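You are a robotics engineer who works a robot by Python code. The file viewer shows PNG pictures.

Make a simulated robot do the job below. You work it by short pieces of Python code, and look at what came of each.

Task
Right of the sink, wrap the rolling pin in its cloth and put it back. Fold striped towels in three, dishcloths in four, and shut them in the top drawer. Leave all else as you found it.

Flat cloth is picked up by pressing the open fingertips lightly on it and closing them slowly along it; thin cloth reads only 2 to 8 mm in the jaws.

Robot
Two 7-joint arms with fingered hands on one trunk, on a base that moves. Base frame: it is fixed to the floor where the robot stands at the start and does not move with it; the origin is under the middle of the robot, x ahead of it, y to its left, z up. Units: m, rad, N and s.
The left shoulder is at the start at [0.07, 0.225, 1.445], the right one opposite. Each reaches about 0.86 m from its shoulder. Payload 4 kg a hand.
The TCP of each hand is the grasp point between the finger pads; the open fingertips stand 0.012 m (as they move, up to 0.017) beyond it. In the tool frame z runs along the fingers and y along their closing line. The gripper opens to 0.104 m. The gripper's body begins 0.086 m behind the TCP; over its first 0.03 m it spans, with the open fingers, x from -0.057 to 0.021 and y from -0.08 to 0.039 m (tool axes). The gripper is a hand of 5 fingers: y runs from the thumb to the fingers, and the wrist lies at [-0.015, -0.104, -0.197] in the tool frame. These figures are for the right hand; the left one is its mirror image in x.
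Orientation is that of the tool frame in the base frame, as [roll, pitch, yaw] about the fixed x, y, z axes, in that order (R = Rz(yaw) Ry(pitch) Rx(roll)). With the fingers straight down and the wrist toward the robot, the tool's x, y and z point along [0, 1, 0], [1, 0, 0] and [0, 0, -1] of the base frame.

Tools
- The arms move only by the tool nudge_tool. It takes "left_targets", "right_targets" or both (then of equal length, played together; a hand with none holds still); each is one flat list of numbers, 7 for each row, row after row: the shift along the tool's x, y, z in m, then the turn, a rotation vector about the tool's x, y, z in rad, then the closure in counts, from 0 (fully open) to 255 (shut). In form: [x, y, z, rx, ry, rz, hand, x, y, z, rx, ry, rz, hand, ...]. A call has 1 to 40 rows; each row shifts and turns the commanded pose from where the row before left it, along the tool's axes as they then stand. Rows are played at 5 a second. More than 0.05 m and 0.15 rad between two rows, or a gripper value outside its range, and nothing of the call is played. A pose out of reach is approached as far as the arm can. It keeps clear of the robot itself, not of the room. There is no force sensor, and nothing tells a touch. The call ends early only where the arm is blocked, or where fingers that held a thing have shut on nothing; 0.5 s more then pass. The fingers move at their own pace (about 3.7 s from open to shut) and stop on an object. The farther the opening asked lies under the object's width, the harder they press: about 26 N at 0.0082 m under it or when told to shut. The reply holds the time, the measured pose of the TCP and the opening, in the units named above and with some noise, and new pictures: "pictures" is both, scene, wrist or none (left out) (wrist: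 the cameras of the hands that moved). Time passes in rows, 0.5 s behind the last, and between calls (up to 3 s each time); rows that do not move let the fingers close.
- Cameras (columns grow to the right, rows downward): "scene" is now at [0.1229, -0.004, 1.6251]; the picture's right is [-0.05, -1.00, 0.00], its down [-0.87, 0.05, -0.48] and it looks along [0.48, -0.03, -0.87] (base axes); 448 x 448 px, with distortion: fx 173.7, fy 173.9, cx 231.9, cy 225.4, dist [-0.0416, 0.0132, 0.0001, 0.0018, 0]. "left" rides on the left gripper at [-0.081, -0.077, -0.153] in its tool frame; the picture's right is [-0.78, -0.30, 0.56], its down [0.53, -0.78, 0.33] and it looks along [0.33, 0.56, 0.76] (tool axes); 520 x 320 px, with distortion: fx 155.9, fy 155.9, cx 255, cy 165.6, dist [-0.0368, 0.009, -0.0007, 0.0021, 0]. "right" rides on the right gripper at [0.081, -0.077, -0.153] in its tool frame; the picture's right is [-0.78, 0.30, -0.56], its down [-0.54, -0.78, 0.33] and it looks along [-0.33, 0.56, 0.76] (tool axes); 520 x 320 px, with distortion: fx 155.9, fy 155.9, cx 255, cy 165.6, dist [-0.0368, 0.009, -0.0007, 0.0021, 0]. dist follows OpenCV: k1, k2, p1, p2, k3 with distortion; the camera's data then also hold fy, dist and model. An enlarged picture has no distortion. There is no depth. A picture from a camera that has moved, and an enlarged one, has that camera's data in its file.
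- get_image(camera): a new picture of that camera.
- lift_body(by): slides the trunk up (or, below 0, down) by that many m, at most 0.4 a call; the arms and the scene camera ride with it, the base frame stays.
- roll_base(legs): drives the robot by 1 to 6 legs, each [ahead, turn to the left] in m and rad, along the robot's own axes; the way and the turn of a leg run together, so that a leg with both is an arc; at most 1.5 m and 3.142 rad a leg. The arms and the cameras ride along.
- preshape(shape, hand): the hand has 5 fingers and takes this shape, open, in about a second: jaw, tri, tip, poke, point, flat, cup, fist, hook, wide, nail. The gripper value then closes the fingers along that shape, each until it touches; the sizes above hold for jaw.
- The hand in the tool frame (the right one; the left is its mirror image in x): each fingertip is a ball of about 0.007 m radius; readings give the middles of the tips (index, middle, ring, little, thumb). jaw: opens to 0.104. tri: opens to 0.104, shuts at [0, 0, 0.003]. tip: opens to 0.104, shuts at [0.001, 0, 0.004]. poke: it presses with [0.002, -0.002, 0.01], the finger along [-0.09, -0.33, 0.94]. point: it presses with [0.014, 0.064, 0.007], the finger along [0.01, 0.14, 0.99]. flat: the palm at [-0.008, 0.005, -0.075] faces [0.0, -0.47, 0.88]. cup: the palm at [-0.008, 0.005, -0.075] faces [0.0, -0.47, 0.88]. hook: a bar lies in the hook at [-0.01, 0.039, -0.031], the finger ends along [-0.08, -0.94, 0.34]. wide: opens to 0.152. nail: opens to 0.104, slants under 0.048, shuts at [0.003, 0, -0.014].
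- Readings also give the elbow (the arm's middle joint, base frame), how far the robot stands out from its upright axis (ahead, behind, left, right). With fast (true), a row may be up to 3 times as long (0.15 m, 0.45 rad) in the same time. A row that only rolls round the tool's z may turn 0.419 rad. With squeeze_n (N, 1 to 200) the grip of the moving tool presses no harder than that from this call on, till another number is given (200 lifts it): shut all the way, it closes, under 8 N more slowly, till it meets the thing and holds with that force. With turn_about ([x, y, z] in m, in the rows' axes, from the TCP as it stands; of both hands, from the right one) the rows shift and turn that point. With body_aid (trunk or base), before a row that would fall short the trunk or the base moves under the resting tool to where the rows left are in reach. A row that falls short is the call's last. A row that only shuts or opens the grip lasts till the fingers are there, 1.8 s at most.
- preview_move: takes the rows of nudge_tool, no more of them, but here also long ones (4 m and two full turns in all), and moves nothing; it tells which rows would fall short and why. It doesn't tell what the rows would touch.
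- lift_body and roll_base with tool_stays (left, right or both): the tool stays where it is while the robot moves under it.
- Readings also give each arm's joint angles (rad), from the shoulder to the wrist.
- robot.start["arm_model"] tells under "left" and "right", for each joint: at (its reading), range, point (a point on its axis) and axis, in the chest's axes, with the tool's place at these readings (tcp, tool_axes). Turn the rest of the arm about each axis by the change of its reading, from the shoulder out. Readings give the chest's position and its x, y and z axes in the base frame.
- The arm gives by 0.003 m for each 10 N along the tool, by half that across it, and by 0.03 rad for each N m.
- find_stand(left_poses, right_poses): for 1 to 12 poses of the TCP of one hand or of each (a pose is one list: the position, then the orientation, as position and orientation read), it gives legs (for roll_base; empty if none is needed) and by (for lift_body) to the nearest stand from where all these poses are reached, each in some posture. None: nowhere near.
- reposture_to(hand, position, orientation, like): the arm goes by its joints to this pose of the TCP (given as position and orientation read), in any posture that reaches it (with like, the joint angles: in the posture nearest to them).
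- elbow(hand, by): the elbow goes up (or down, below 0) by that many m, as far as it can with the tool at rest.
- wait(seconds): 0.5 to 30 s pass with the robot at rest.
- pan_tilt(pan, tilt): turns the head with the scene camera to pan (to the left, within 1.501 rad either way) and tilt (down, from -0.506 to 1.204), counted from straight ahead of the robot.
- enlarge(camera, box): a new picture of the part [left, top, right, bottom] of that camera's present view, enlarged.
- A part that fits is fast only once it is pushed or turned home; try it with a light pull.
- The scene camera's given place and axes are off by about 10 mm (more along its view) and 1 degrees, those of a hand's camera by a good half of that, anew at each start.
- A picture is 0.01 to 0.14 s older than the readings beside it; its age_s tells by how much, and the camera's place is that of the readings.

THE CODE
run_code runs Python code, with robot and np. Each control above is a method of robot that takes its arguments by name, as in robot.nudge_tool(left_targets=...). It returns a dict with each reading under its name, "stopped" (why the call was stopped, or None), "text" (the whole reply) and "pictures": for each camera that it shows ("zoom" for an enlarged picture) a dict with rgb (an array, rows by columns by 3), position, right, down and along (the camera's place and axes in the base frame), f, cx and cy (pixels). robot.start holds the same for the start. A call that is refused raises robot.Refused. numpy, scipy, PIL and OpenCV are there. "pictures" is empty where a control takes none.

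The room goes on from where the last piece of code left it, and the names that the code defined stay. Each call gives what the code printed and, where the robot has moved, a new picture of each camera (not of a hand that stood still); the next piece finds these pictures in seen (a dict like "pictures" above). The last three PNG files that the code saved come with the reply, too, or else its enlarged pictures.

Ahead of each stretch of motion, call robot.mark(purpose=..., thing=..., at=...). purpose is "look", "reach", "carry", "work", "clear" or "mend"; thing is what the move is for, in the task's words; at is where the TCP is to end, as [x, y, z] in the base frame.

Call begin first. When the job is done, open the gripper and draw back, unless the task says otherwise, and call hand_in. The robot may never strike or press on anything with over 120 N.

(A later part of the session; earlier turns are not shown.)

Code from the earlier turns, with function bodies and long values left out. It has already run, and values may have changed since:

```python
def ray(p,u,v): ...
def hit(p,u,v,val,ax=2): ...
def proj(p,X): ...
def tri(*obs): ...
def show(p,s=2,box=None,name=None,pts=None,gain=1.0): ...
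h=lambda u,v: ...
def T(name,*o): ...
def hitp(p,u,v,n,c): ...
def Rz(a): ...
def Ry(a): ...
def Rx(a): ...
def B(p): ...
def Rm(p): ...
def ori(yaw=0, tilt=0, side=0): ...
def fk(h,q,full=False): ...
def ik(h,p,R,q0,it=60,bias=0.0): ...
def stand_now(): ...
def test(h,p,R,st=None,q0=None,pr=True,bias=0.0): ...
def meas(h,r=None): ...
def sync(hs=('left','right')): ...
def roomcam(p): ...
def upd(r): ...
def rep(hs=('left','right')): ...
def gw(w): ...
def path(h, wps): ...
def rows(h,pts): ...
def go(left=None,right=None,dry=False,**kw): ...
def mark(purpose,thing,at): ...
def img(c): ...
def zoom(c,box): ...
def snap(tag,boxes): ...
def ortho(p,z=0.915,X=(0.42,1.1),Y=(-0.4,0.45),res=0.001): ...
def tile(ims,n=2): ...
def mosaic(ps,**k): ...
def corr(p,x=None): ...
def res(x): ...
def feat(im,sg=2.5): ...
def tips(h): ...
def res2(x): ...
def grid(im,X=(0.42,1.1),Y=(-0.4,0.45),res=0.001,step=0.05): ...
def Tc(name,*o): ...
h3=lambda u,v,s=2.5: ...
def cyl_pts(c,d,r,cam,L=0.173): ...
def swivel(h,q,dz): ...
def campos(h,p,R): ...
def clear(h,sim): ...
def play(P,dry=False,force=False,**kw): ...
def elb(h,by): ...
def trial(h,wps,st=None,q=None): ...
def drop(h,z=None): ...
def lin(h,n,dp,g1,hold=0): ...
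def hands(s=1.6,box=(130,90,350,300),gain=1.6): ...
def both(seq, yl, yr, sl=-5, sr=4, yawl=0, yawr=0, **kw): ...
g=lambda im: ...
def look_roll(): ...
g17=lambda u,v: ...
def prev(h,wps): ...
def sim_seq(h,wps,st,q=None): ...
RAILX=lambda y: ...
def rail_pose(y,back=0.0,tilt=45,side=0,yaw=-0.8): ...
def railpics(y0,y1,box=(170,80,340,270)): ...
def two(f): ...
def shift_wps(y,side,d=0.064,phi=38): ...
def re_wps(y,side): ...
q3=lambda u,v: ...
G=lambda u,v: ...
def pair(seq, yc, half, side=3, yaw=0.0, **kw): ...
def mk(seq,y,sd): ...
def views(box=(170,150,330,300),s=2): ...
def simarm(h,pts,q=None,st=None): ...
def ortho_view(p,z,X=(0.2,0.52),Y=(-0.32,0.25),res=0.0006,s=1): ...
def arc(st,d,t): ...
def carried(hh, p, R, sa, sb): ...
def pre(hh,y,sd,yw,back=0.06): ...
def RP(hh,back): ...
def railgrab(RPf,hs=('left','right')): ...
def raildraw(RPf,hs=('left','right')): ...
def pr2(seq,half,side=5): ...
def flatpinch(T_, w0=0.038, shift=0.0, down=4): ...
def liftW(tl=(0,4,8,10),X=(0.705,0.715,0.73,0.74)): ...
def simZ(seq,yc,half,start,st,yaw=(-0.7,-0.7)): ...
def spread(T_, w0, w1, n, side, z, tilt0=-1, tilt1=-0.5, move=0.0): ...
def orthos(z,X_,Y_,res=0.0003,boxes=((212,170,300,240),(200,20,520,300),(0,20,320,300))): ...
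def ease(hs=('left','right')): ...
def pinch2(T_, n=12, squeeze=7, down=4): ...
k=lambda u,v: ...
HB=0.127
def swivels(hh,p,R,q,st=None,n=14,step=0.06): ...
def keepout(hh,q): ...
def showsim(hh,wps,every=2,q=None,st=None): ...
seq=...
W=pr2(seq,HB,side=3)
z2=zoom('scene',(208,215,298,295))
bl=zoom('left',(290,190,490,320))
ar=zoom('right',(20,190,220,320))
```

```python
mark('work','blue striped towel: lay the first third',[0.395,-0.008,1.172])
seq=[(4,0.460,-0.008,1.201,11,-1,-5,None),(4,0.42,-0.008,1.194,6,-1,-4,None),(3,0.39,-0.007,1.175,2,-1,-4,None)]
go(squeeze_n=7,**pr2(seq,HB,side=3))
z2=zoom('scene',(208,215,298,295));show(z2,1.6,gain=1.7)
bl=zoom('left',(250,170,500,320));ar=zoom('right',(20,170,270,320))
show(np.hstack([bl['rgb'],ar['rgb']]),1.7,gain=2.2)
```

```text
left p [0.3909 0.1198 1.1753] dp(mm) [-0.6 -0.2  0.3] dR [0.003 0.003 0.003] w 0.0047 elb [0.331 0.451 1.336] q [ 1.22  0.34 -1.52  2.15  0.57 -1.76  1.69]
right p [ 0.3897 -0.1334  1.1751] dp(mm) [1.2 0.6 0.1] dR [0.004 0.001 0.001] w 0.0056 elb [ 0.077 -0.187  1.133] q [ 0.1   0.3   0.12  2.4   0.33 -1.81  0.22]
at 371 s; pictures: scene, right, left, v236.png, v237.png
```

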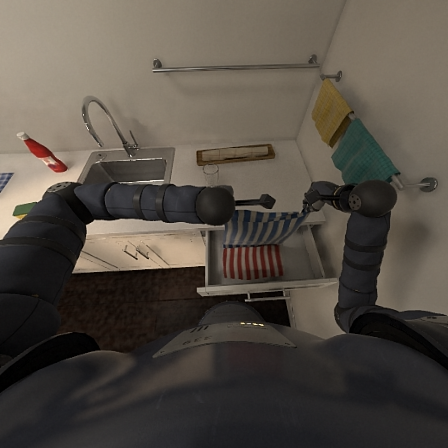

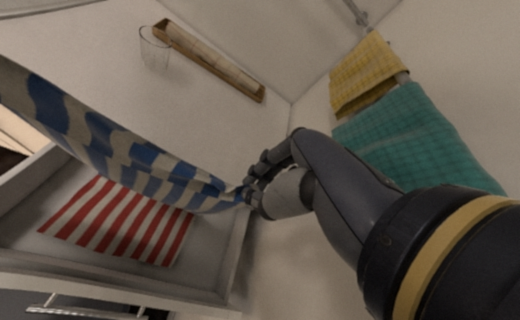

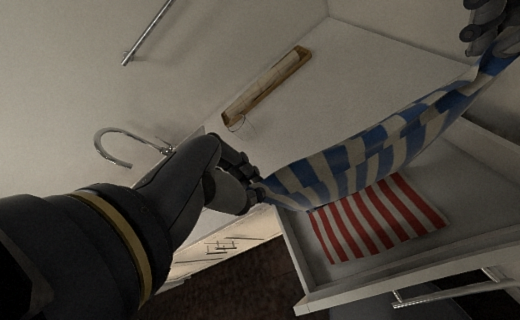

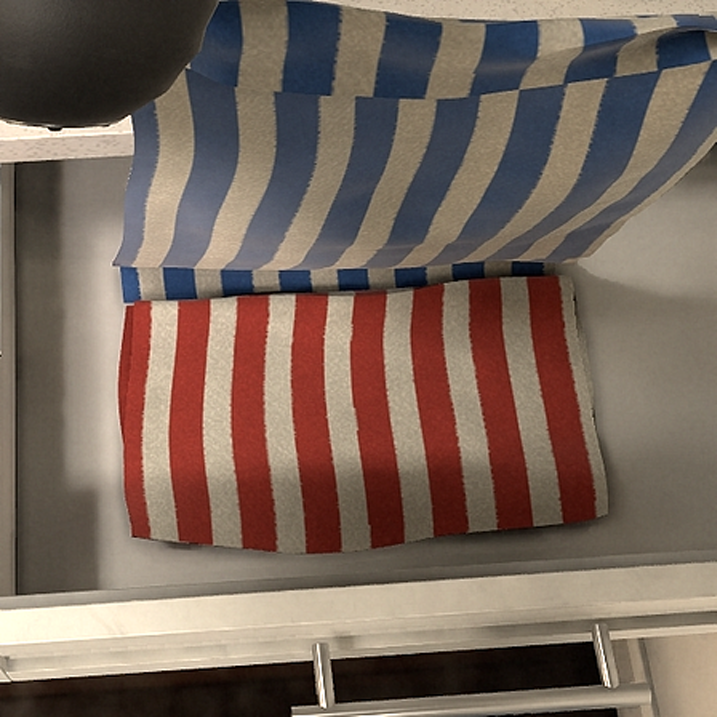

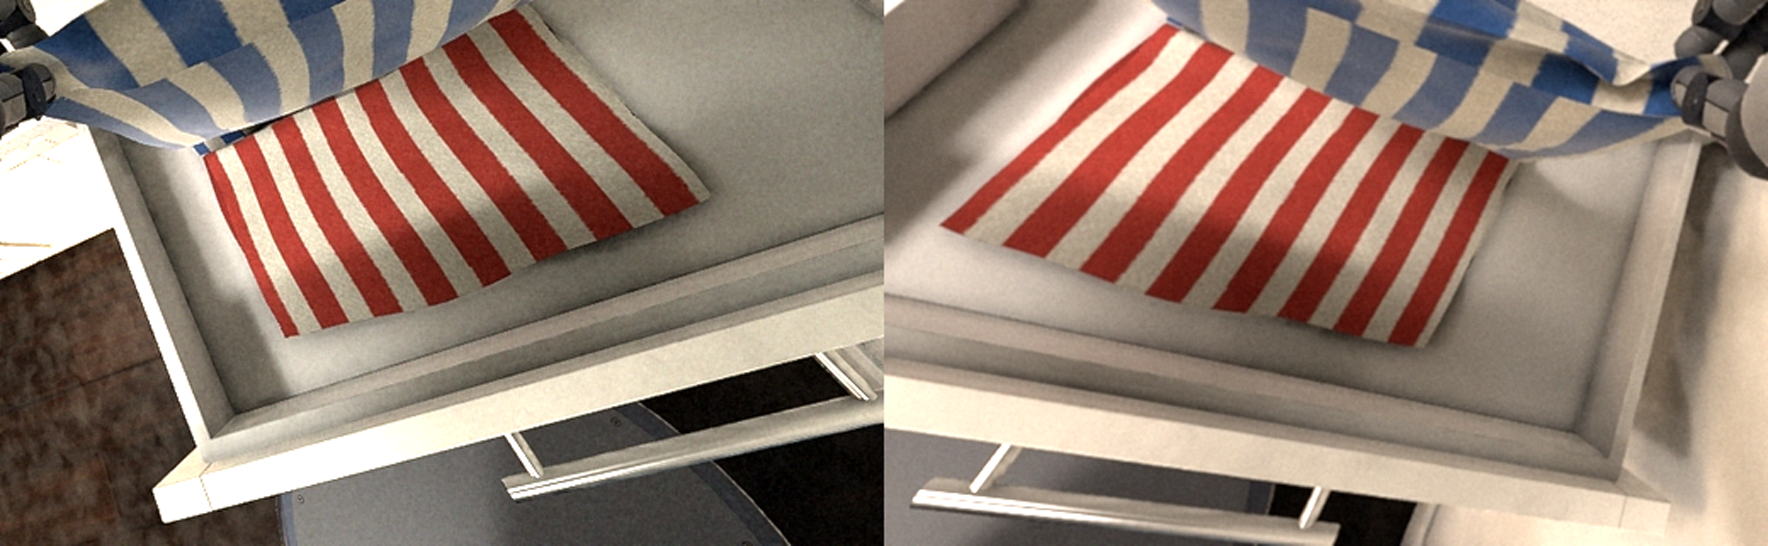

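```python
for X,Z,t,yw in((0.36,1.184,2,-10),(0.35,1.181,4,-18),(0.34,1.178,2,-22)):
    print(X,Z,t,yw);showsim('right',[(4,[X-0.0015,-0.134,Z],ori(yw,t,3),None)],4)
    print(prev('right',[([X-0.0015,-0.134,Z],ori(yw,t,3))]))
z2=zoom('scene',(215,225,255,262));z3=zoom('scene',(258,222,298,259));show(np.hstack([z2['rgb'],z3['rgb']]),1.6,gain=1.9)
```

```text
0.36 1.184 2 -10
[ 0.384 -0.134  1.176] elb [ 0.073 -0.186  1.132] [0.11  0.091 0.   ] [ 0.09  0.3   0.12  2.42  0.32 -1.82  0.24]
[ 0.358 -0.134  1.184] elb [ 0.055 -0.234  1.149] [0.062 0.092 0.002] [ 0.04  0.46  0.05  2.51  0.35 -1.84  0.49]
every row is in reach
0.35 1.181 4 -18
[ 0.382 -0.134  1.176] elb [ 0.07  -0.184  1.131] [0.112 0.091 0.   ] [ 0.08  0.29  0.12  2.43  0.29 -1.82  0.25]
[ 0.348 -0.134  1.181] elb [ 0.041 -0.243  1.153] [0.053 0.095 0.027] [-0.01  0.49 -0.03  2.51  0.21 -1.84  0.66]
right hand would fall short: row 1 (row 1: joint 4 at its end (1 is at the shoulder); short by 0.015 m and 0.087 rad; the last pose is in reach with the trunk moved by -0.2 m; with body_aid the robot looks for a place from which the rows are in reach)
0.34 1.178 2 -22
[ 0.381 -0.134  1.175] elb [ 0.07  -0.183  1.131] [0.113 0.091 0.   ] [ 0.08  0.29  0.11  2.43  0.29 -1.83  0.26]
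[ 0.338 -0.134  1.178] elb [ 0.05  -0.303  1.195] [-0.007  0.096  0.033] [ 0.03  0.72 -0.16  2.51  0.3  -1.85  0.98]
right hand would fall short: row 1 (row 1: joint 4 at its end (1 is at the shoulder); short by 0.022 m and 0.14 rad; the last pose is in reach with the trunk moved by -0.2 m; with body_aid the robot looks for a place from which the rows are in reach)
at 372 s; pictures: scene, v238.png
```

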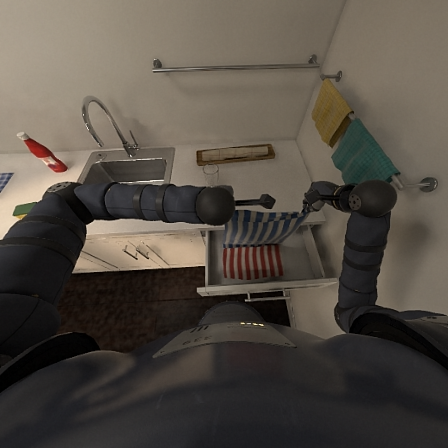

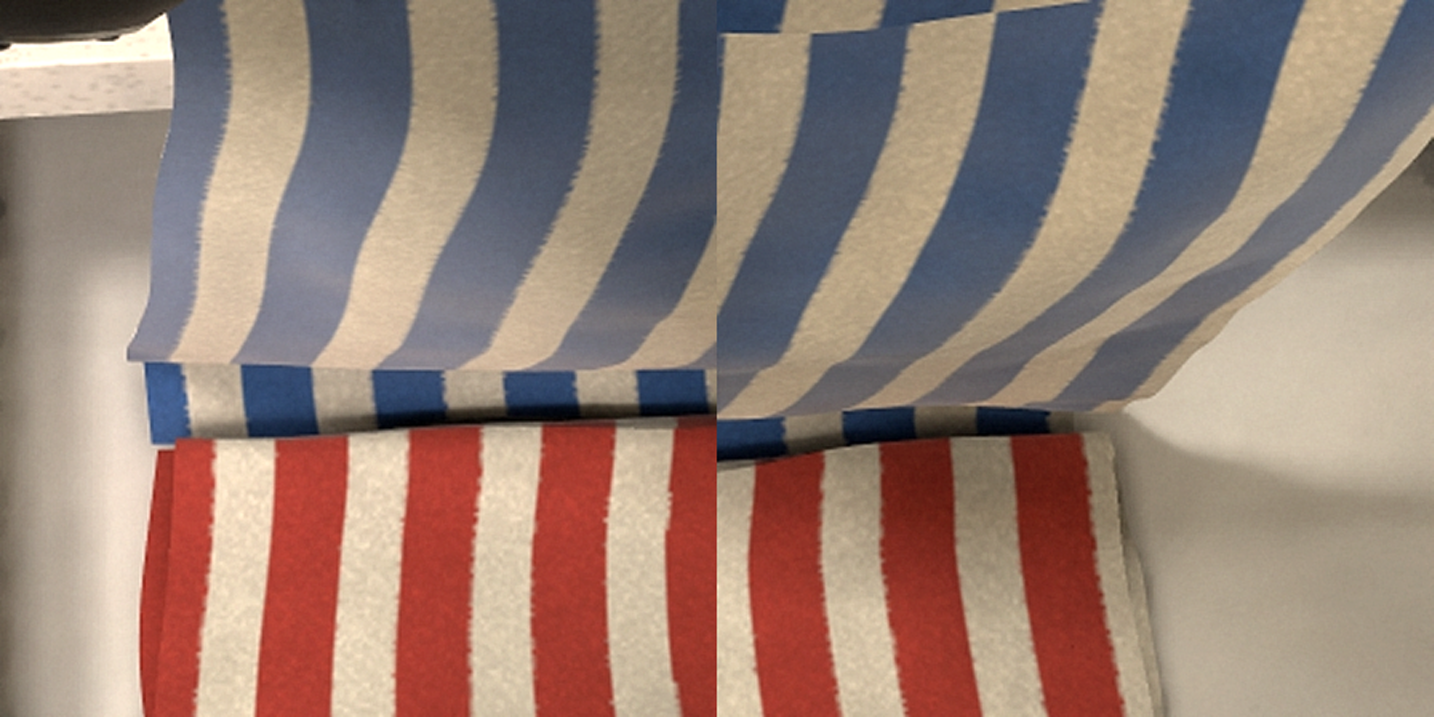

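```python
W=pr2([(5,0.372,-0.007,1.191,2,-1,-2,None)],HB,side=3)
showsim('right',W['right'],4)
mark('mend','blue striped towel: untuck the tail',[0.372,-0.007,1.191])
go(squeeze_n=7,**W)
z2=zoom('scene',(208,215,298,295));show(z2,1.6,gain=1.7)
bl=zoom('left',(250,150,500,300));ar=zoom('right',(20,150,270,300))
show(np.hstack([bl['rgb'],ar['rgb']]),1.7,gain=2.2)
```

```text
[ 0.387 -0.134  1.177] elb [ 0.075 -0.187  1.133] [0.109 0.09  0.   ] [ 0.1   0.3   0.12  2.41  0.34 -1.82  0.22]
[ 0.37  -0.134  1.191] elb [ 0.07  -0.225  1.147] [0.071 0.089 0.   ] [ 0.08  0.42  0.12  2.47  0.46 -1.83  0.32]
[ 0.37  -0.134  1.191] elb [ 0.07  -0.225  1.147] [0.071 0.089 0.   ] [ 0.08  0.42  0.12  2.47  0.46 -1.83  0.32]
left p [0.3733 0.1202 1.1914] dp(mm) [-0.3  0.2  0.4] dR [0.003 0.001 0.005] w 0.0047 elb [0.333 0.445 1.339] q [ 1.23  0.32 -1.49  2.21  0.6  -1.84  1.72]
right p [ 0.3719 -0.1332  1.1914] dp(mm) [1.4 0.8 0.4] dR [ 0.003 -0.006 -0.004] w 0.0056 elb [ 0.076 -0.192  1.134] q [ 0.1   0.31  0.16  2.47  0.39 -1.88  0.22]
at 374 s; pictures: scene, right, left, v239.png, v240.png
```

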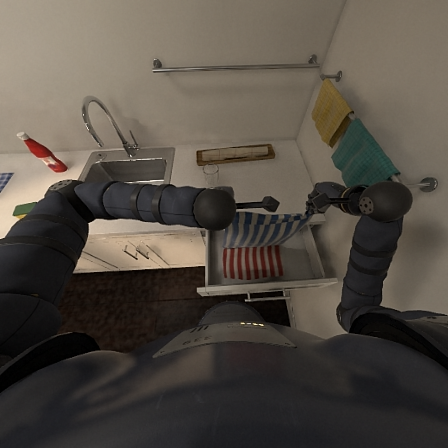

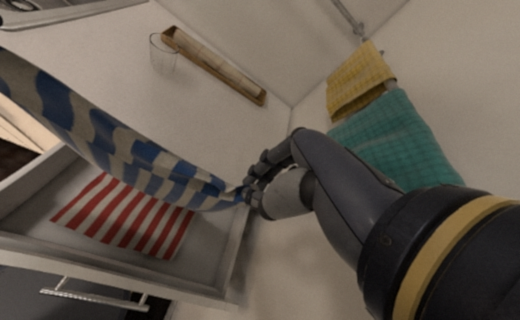

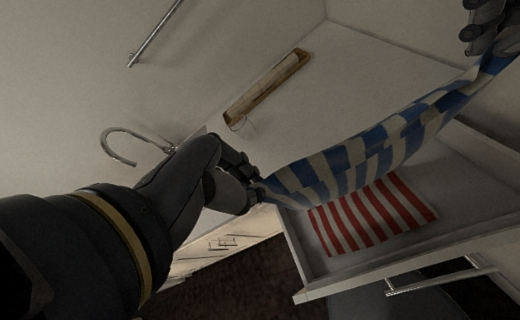

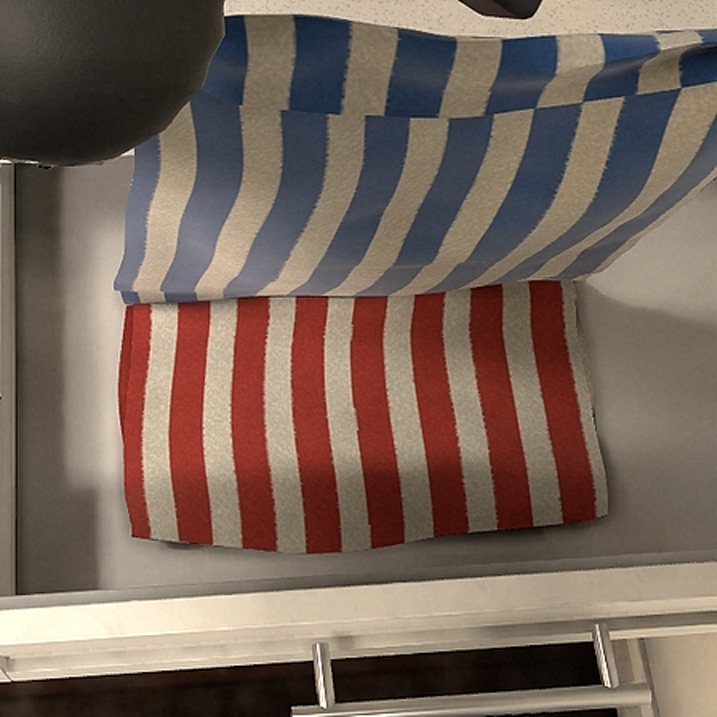

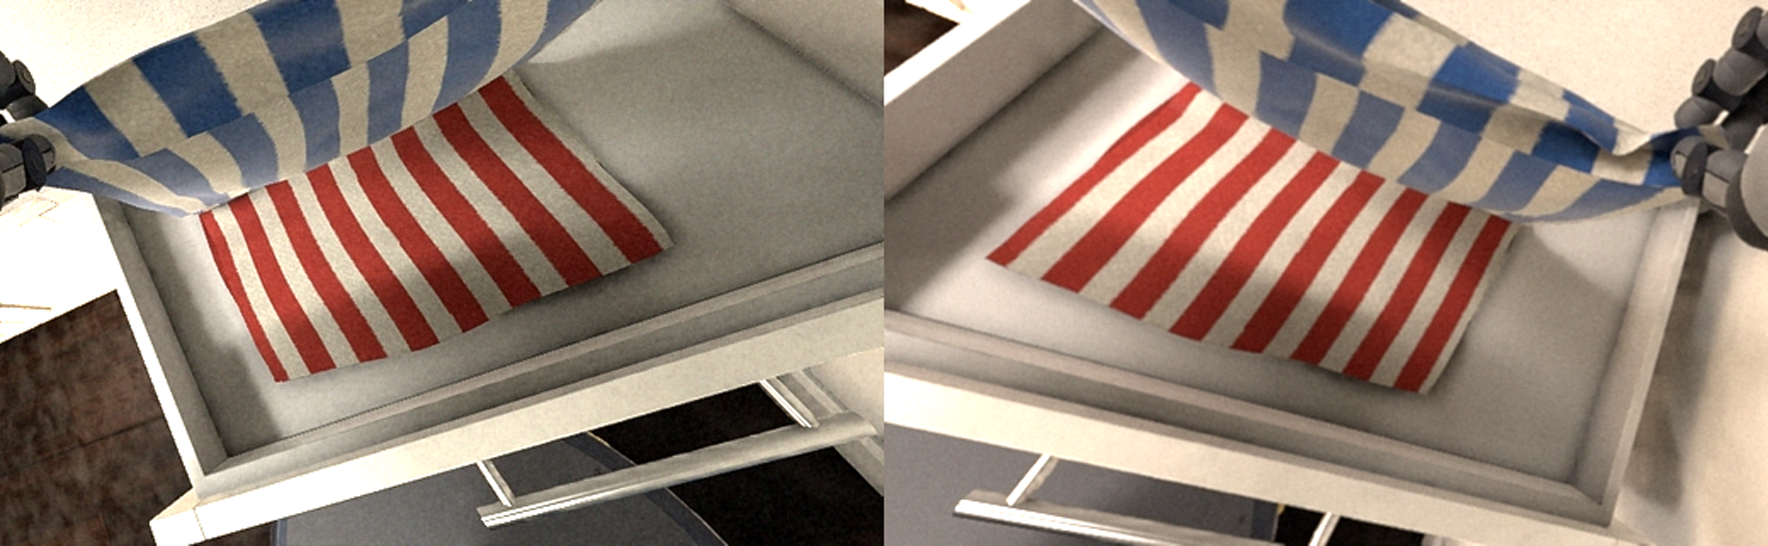

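```python
W=pr2([(5,0.322,-0.006,1.146,-7,-1,-1,None)],HB,side=3)
showsim('right',W['right'],1)
print(prev('right',[(W['right'][0][1],W['right'][0][2])]))
z2=zoom('scene',(215,228,255,262));z3=zoom('scene',(258,225,298,259));show(np.hstack([z2['rgb'],z3['rgb']]),1.6,gain=1.9)
```

```text
[ 0.365 -0.134  1.186] elb [ 0.064 -0.228  1.148] [0.068 0.089 0.   ] [ 0.07  0.43  0.12  2.47  0.47 -1.83  0.33]
[ 0.353 -0.134  1.175] elb [ 0.052 -0.232  1.148] [0.064 0.089 0.   ] [ 0.03  0.45  0.12  2.48  0.48 -1.83  0.34]
[ 0.338 -0.133  1.162] elb [ 0.037 -0.236  1.149] [0.06 0.09 0.  ] [-0.02  0.46  0.12  2.49  0.5  -1.83  0.35]
[ 0.326 -0.133  1.151] elb [ 0.025 -0.238  1.15 ] [0.058 0.09  0.   ] [-0.06  0.47  0.12  2.49  0.51 -1.83  0.36]
[ 0.32  -0.133  1.146] elb [ 0.02  -0.238  1.15 ] [0.058 0.09  0.   ] [-0.08  0.47  0.12  2.49  0.51 -1.83  0.35]
[ 0.32  -0.133  1.146] elb [ 0.02  -0.238  1.15 ] [0.058 0.09  0.   ] [-0.08  0.47  0.12  2.49  0.51 -1.83  0.35]
every row is in reach
at 374 s; pictures: scene, v241.png
```

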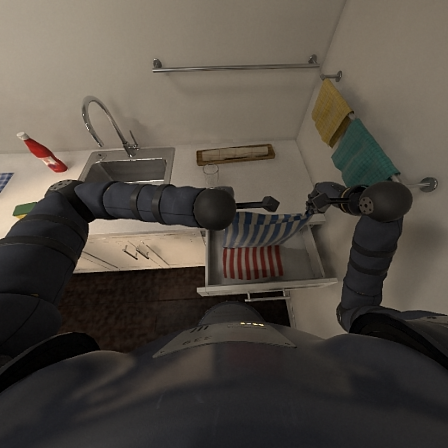

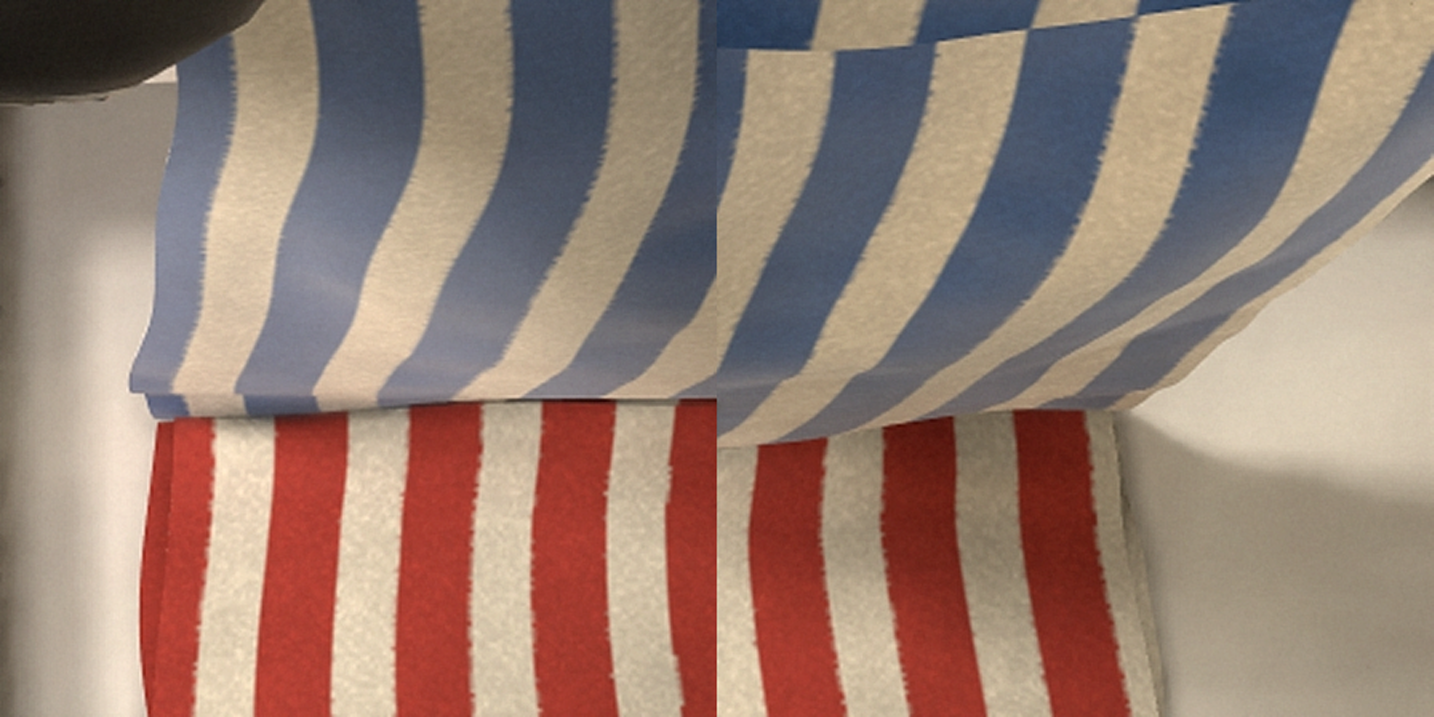

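```python
mark('work','blue striped towel: lay the first third',[0.322,-0.006,1.146])
go(squeeze_n=7,**W)
z2=zoom('scene',(208,215,308,315));show(z2,1.6,gain=1.7)
b=img('left');a=img('right');show(np.hstack([b['rgb'],a['rgb']]),1.7,gain=2.0)
```

```text
left p [0.3229 0.121  1.1461] dp(mm) [-0.7  0.   0.1] dR [-0.003  0.005  0.006] w 0.0047 elb [0.321 0.446 1.308] q [ 1.13  0.32 -1.53  2.24  0.64 -1.83  1.78]
right p [ 0.3216 -0.1322  1.146 ] dp(mm) [1.1 0.8 0. ] dR [0.002 0.    0.001] w 0.0056 elb [ 0.022 -0.225  1.144] q [-0.07  0.42  0.14  2.49  0.49 -1.85  0.31]
at 377 s; pictures: scene, right, left, v242.png, v243.png
```

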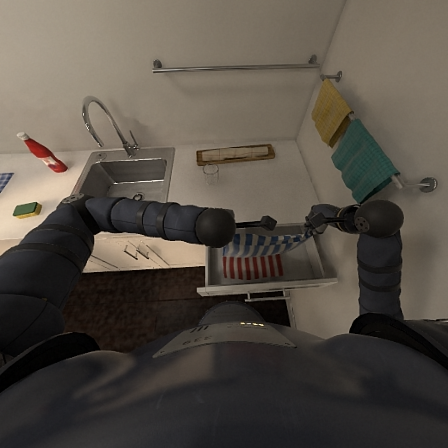

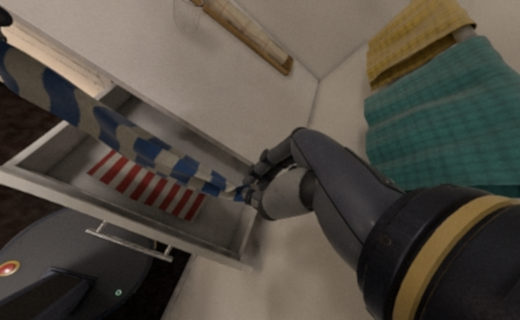

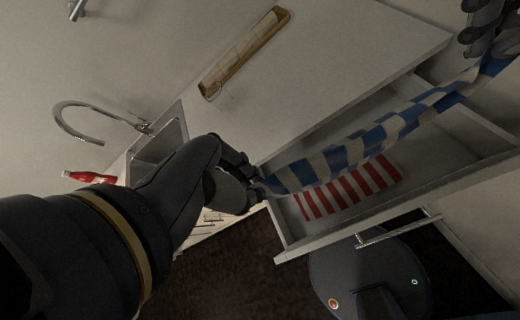

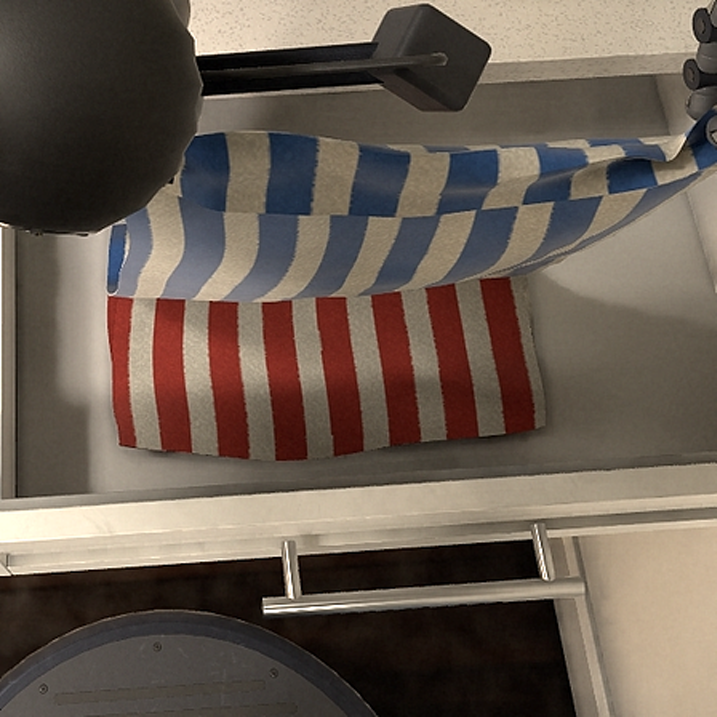

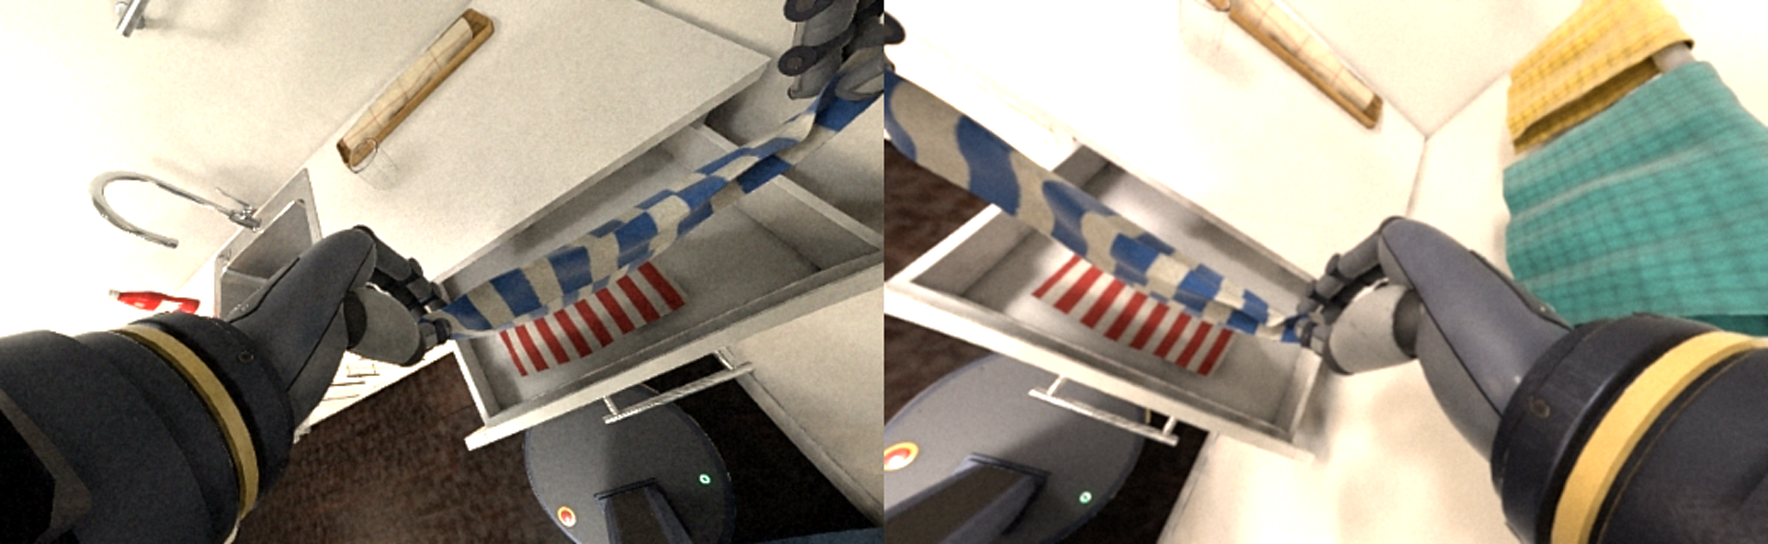

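```python
W=pr2([(4,0.283,-0.004,1.098,-10,-1,-1,None),(4,0.264,-0.002,1.052,-10,-1,-1,None)],HB,side=3)
showsim('right',W['right'],2)
mark('work','blue striped towel: lay the first third',[0.264,-0.002,1.052])
go(squeeze_n=7,**W)
z2=zoom('scene',(208,215,308,315));show(z2,1.8,gain=1.7)
b=img('left');a=img('right');show(np.hstack([b['rgb'],a['rgb']]),1.7,gain=1.8)
```

```text
[ 0.316 -0.133  1.141] elb [ 0.012 -0.233  1.148] [0.063 0.091 0.   ] [-0.11  0.45  0.13  2.49  0.5  -1.82  0.34]
[ 0.291 -0.132  1.112] elb [-0.028 -0.227  1.15 ] [0.069 0.094 0.   ] [-0.24  0.43  0.14  2.5   0.46 -1.74  0.31]
[ 0.275 -0.13   1.084] elb [-0.064 -0.22   1.156] [0.076 0.098 0.   ] [-0.36  0.41  0.14  2.49  0.41 -1.63  0.28]
[ 0.264 -0.129  1.057] elb [-0.091 -0.212  1.162] [0.084 0.106 0.   ] [-0.45  0.39  0.12  2.46  0.37 -1.51  0.26]
[ 0.262 -0.129  1.052] elb [-0.095 -0.21   1.163] [0.086 0.108 0.   ] [-0.47  0.38  0.12  2.45  0.36 -1.49  0.25]
left p [0.2649 0.1242 1.0526] dp(mm) [-0.7 -0.8  0.6] dR [-0.     0.005  0.005] w 0.0047 elb [0.289 0.447 1.255] q [ 0.95  0.32 -1.74  2.21  0.42 -1.74  1.87]
right p [ 0.2641 -0.1282  1.052 ] dp(mm) [1.6 0.8 0. ] dR [ 0.005 -0.     0.001] w 0.0056 elb [-0.094 -0.202  1.158] q [-0.46  0.35  0.13  2.45  0.36 -1.5   0.22]
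at 379 s; pictures: scene, right, left, v244.png, v245.png
```

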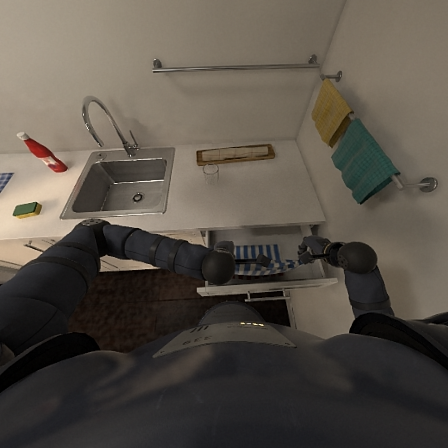

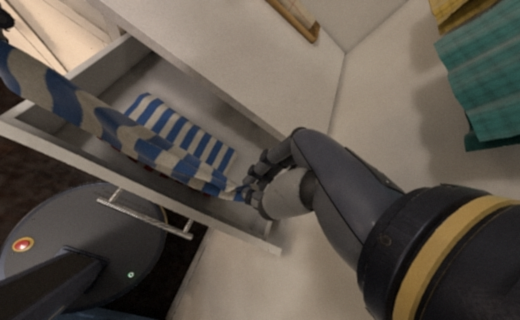

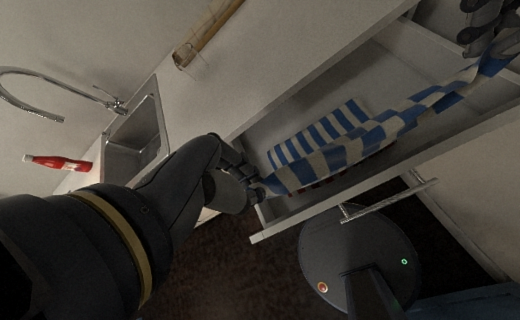

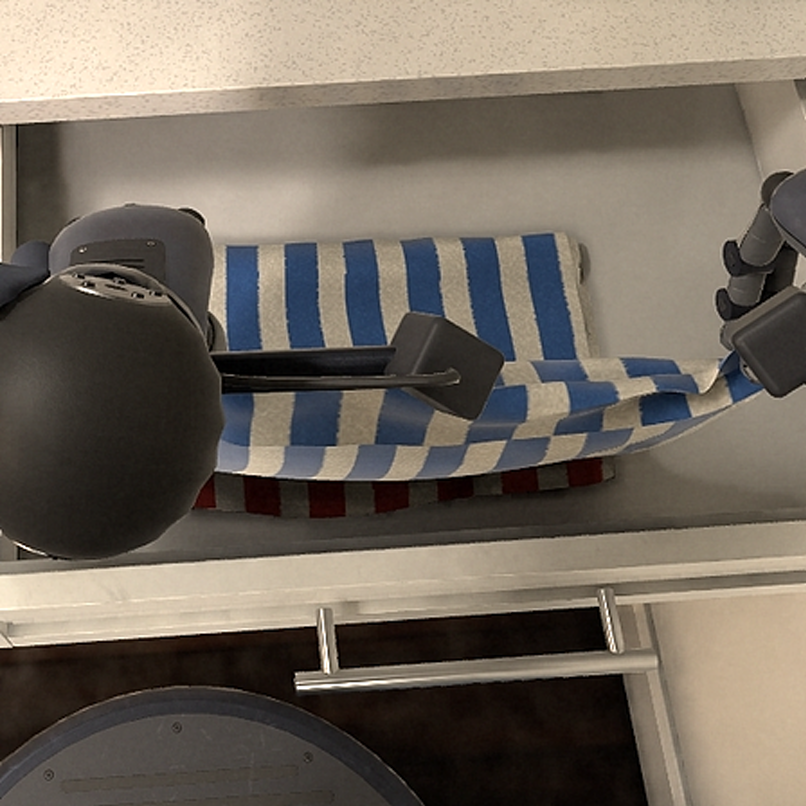

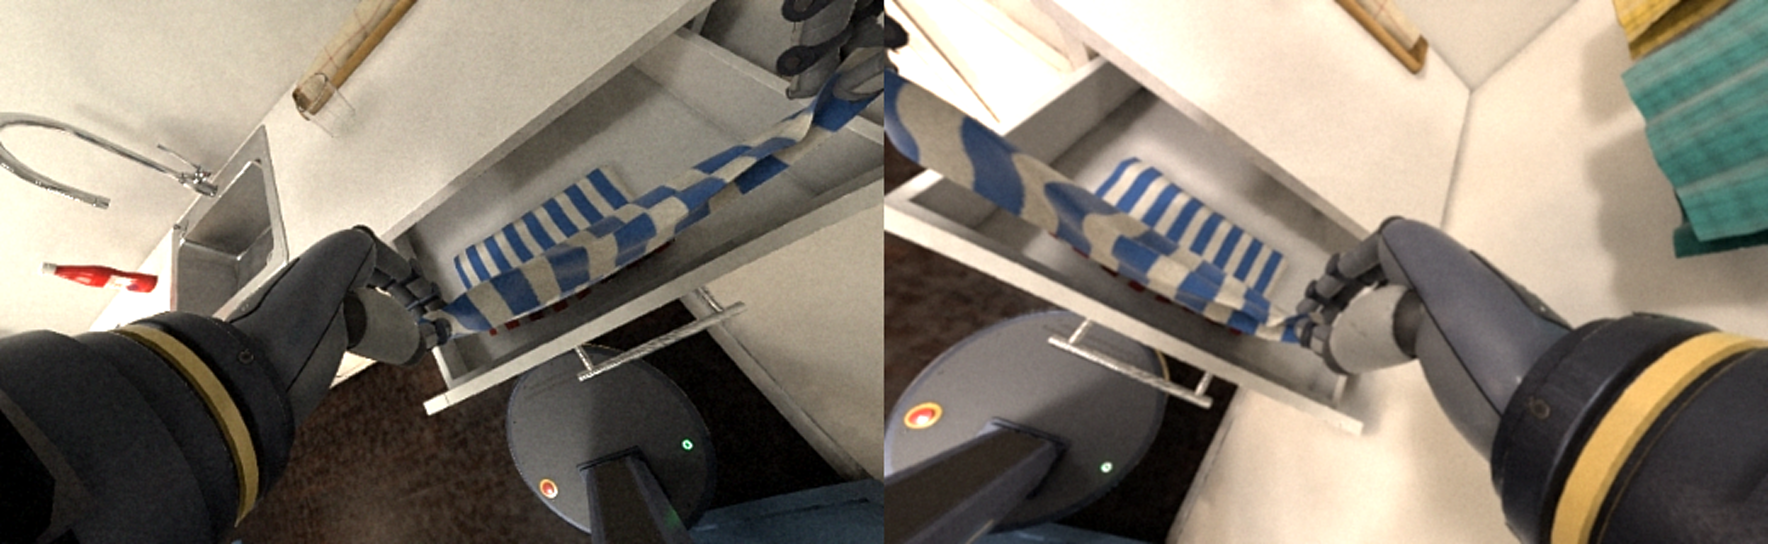

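```python
W=pr2([(2,0.275,-0.001,1.036,-8,-1,-1,None),(5,0.355,0.001,0.962,3,-1,-1,None),(6,0.442,0.003,0.892,14,-1,-1,None)],HB,side=3)
go(dry=True,**W)
mark('work','blue striped towel: lay the second third',[0.442,0.003,0.892])
go(squeeze_n=7,**W)
zs,b,a=views((200,200,310,310),1.3)
show(ortho_view(zs,0.793),1,gain=1.4)
```

```text
left wall 0.456 rail 0.393 ikerr 0.000 end elbow [0.271  0.4191 1.2235] q [ 0.85  0.24 -1.93  1.42 -0.15 -1.18  2.  ] min|q6| 1.18
right wall 0.096 rail 0.109 ikerr 0.000 end elbow [-0.012  -0.1561  1.1231] q [-0.18  0.22 -0.05  1.61  0.19 -0.53  0.08] min|q6| 0.53
cam gap 0.10826019197910867
left rows 13 step 0.025 turn 0.043
right rows 13 step 0.025 turn 0.043
every row is in reach
left p [0.4421 0.1305 0.8919] dp(mm) [-1.5  0.5 -0.1] dR [-0.     0.002  0.001] w 0.0047 elb [0.271 0.42  1.223] q [ 0.84  0.24 -1.93  1.43 -0.15 -1.18  2.  ]
right p [ 0.4417 -0.1217  0.8921] dp(mm) [1.2 2.3 0.1] dR [0.    0.002 0.002] w 0.0056 elb [-0.011 -0.154  1.122] q [-0.17  0.21 -0.04  1.61  0.19 -0.53  0.07]
at 382 s; pictures: scene, right, left, v246.png, v247.png, v248.png
```

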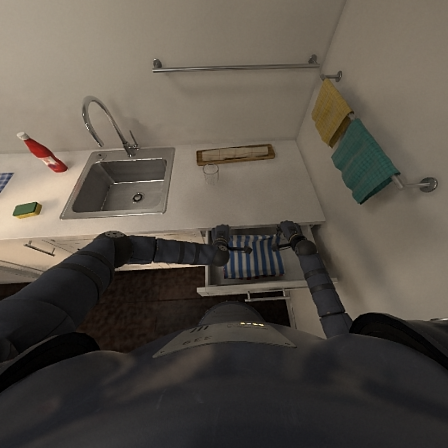

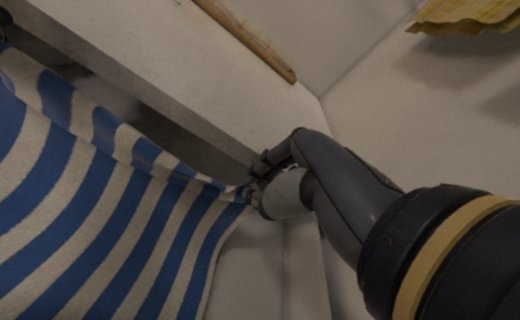

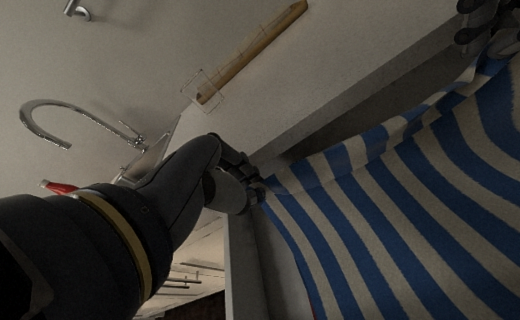

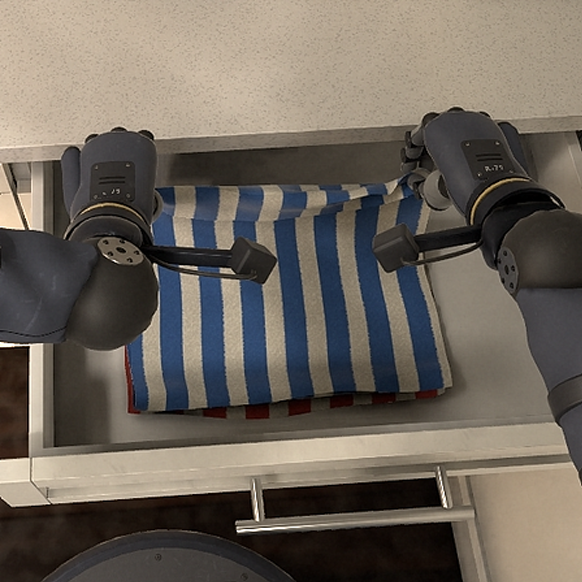

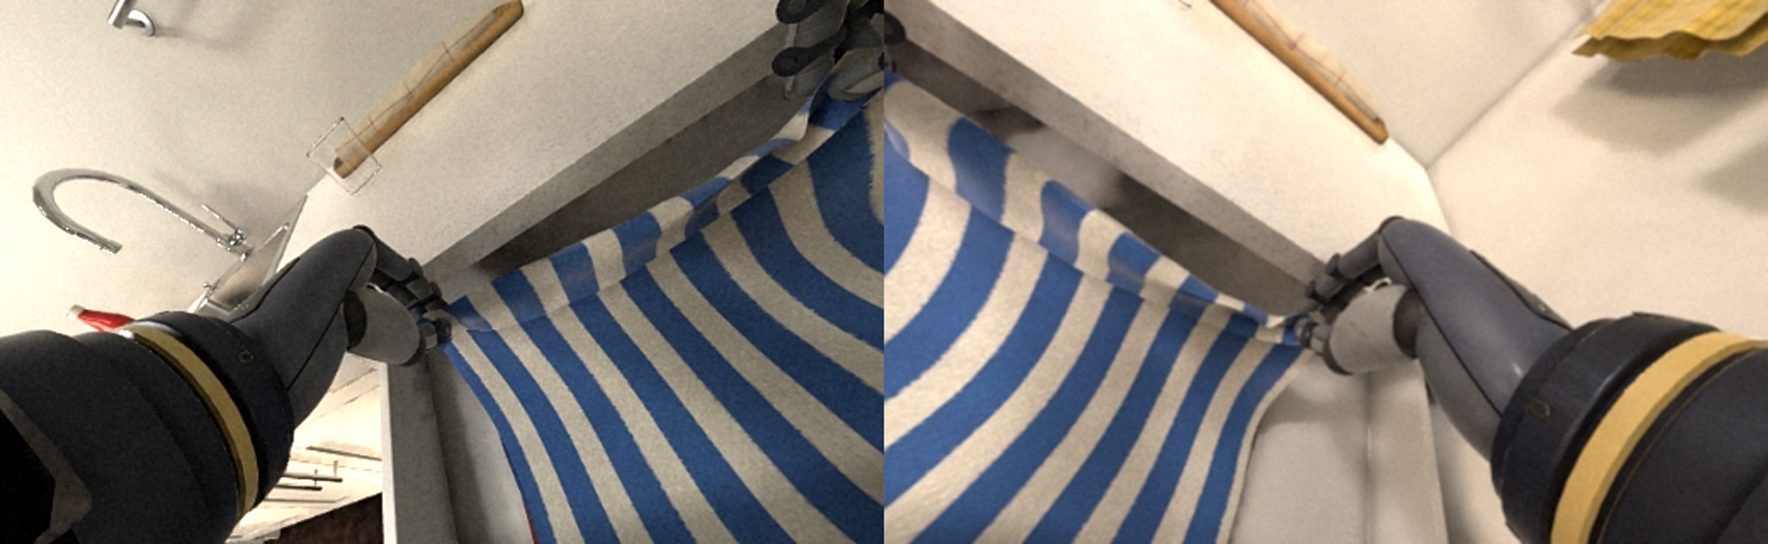

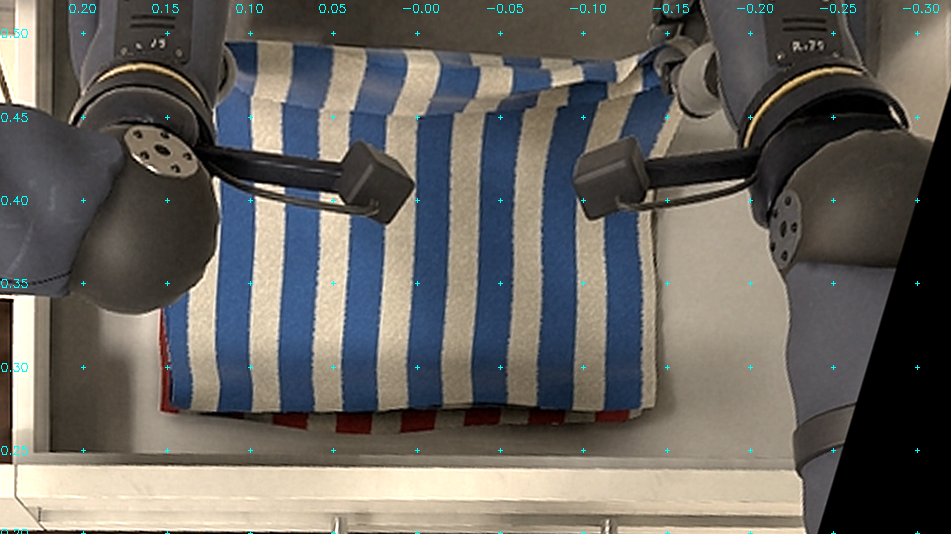

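```python
W=pr2([(3,0.42,0.003,0.876,6,-1,-1,None),(4,0.375,0.003,0.85,-10,-1,-1,None),(5,0.333,0.003,0.838,-26,-1,-1,None)],HB+0.001,side=3)
go(dry=True,**W)
mark('work','blue striped towel: lay the last third',[0.333,0.003,0.838])
go(squeeze_n=7,**W)
zs,b,a=views((200,205,310,315),1.3)
show(ortho_view(zs,0.796),1,gain=1.4)
```

```text
left wall 0.461 rail 0.415 ikerr 0.000 end elbow [0.2366 0.4227 1.1921] q [ 0.68  0.25 -1.61  1.34  0.55 -1.09  1.38] min|q6| 1.07
right wall 0.129 rail 0.133 ikerr 0.000 end elbow [ 0.0196 -0.1671  1.1235] q [-0.08  0.25 -0.1   1.53  0.27 -1.23  0.11] min|q6| 0.55
cam gap 0.10877872764621623
left rows 12 step 0.014 turn 0.075
right rows 12 step 0.014 turn 0.075
every row is in reach
left p [0.3324 0.1305 0.8388] dp(mm) [-2.1 -0.5  0.8] dR [-0.001  0.005  0.005] w 0.0047 elb [0.276 0.413 1.228] q [ 0.87  0.22 -1.89  1.34  0.69 -0.98  1.57]
right p [ 0.333  -0.1236  0.8383] dp(mm) [1.5 1.4 0.3] dR [0.002 0.002 0.005] w 0.0056 elb [ 0.021 -0.167  1.123] q [-0.07  0.25 -0.1   1.53  0.27 -1.23  0.11]
at 385 s; pictures: scene, right, left, v249.png, v250.png, v251.png
```

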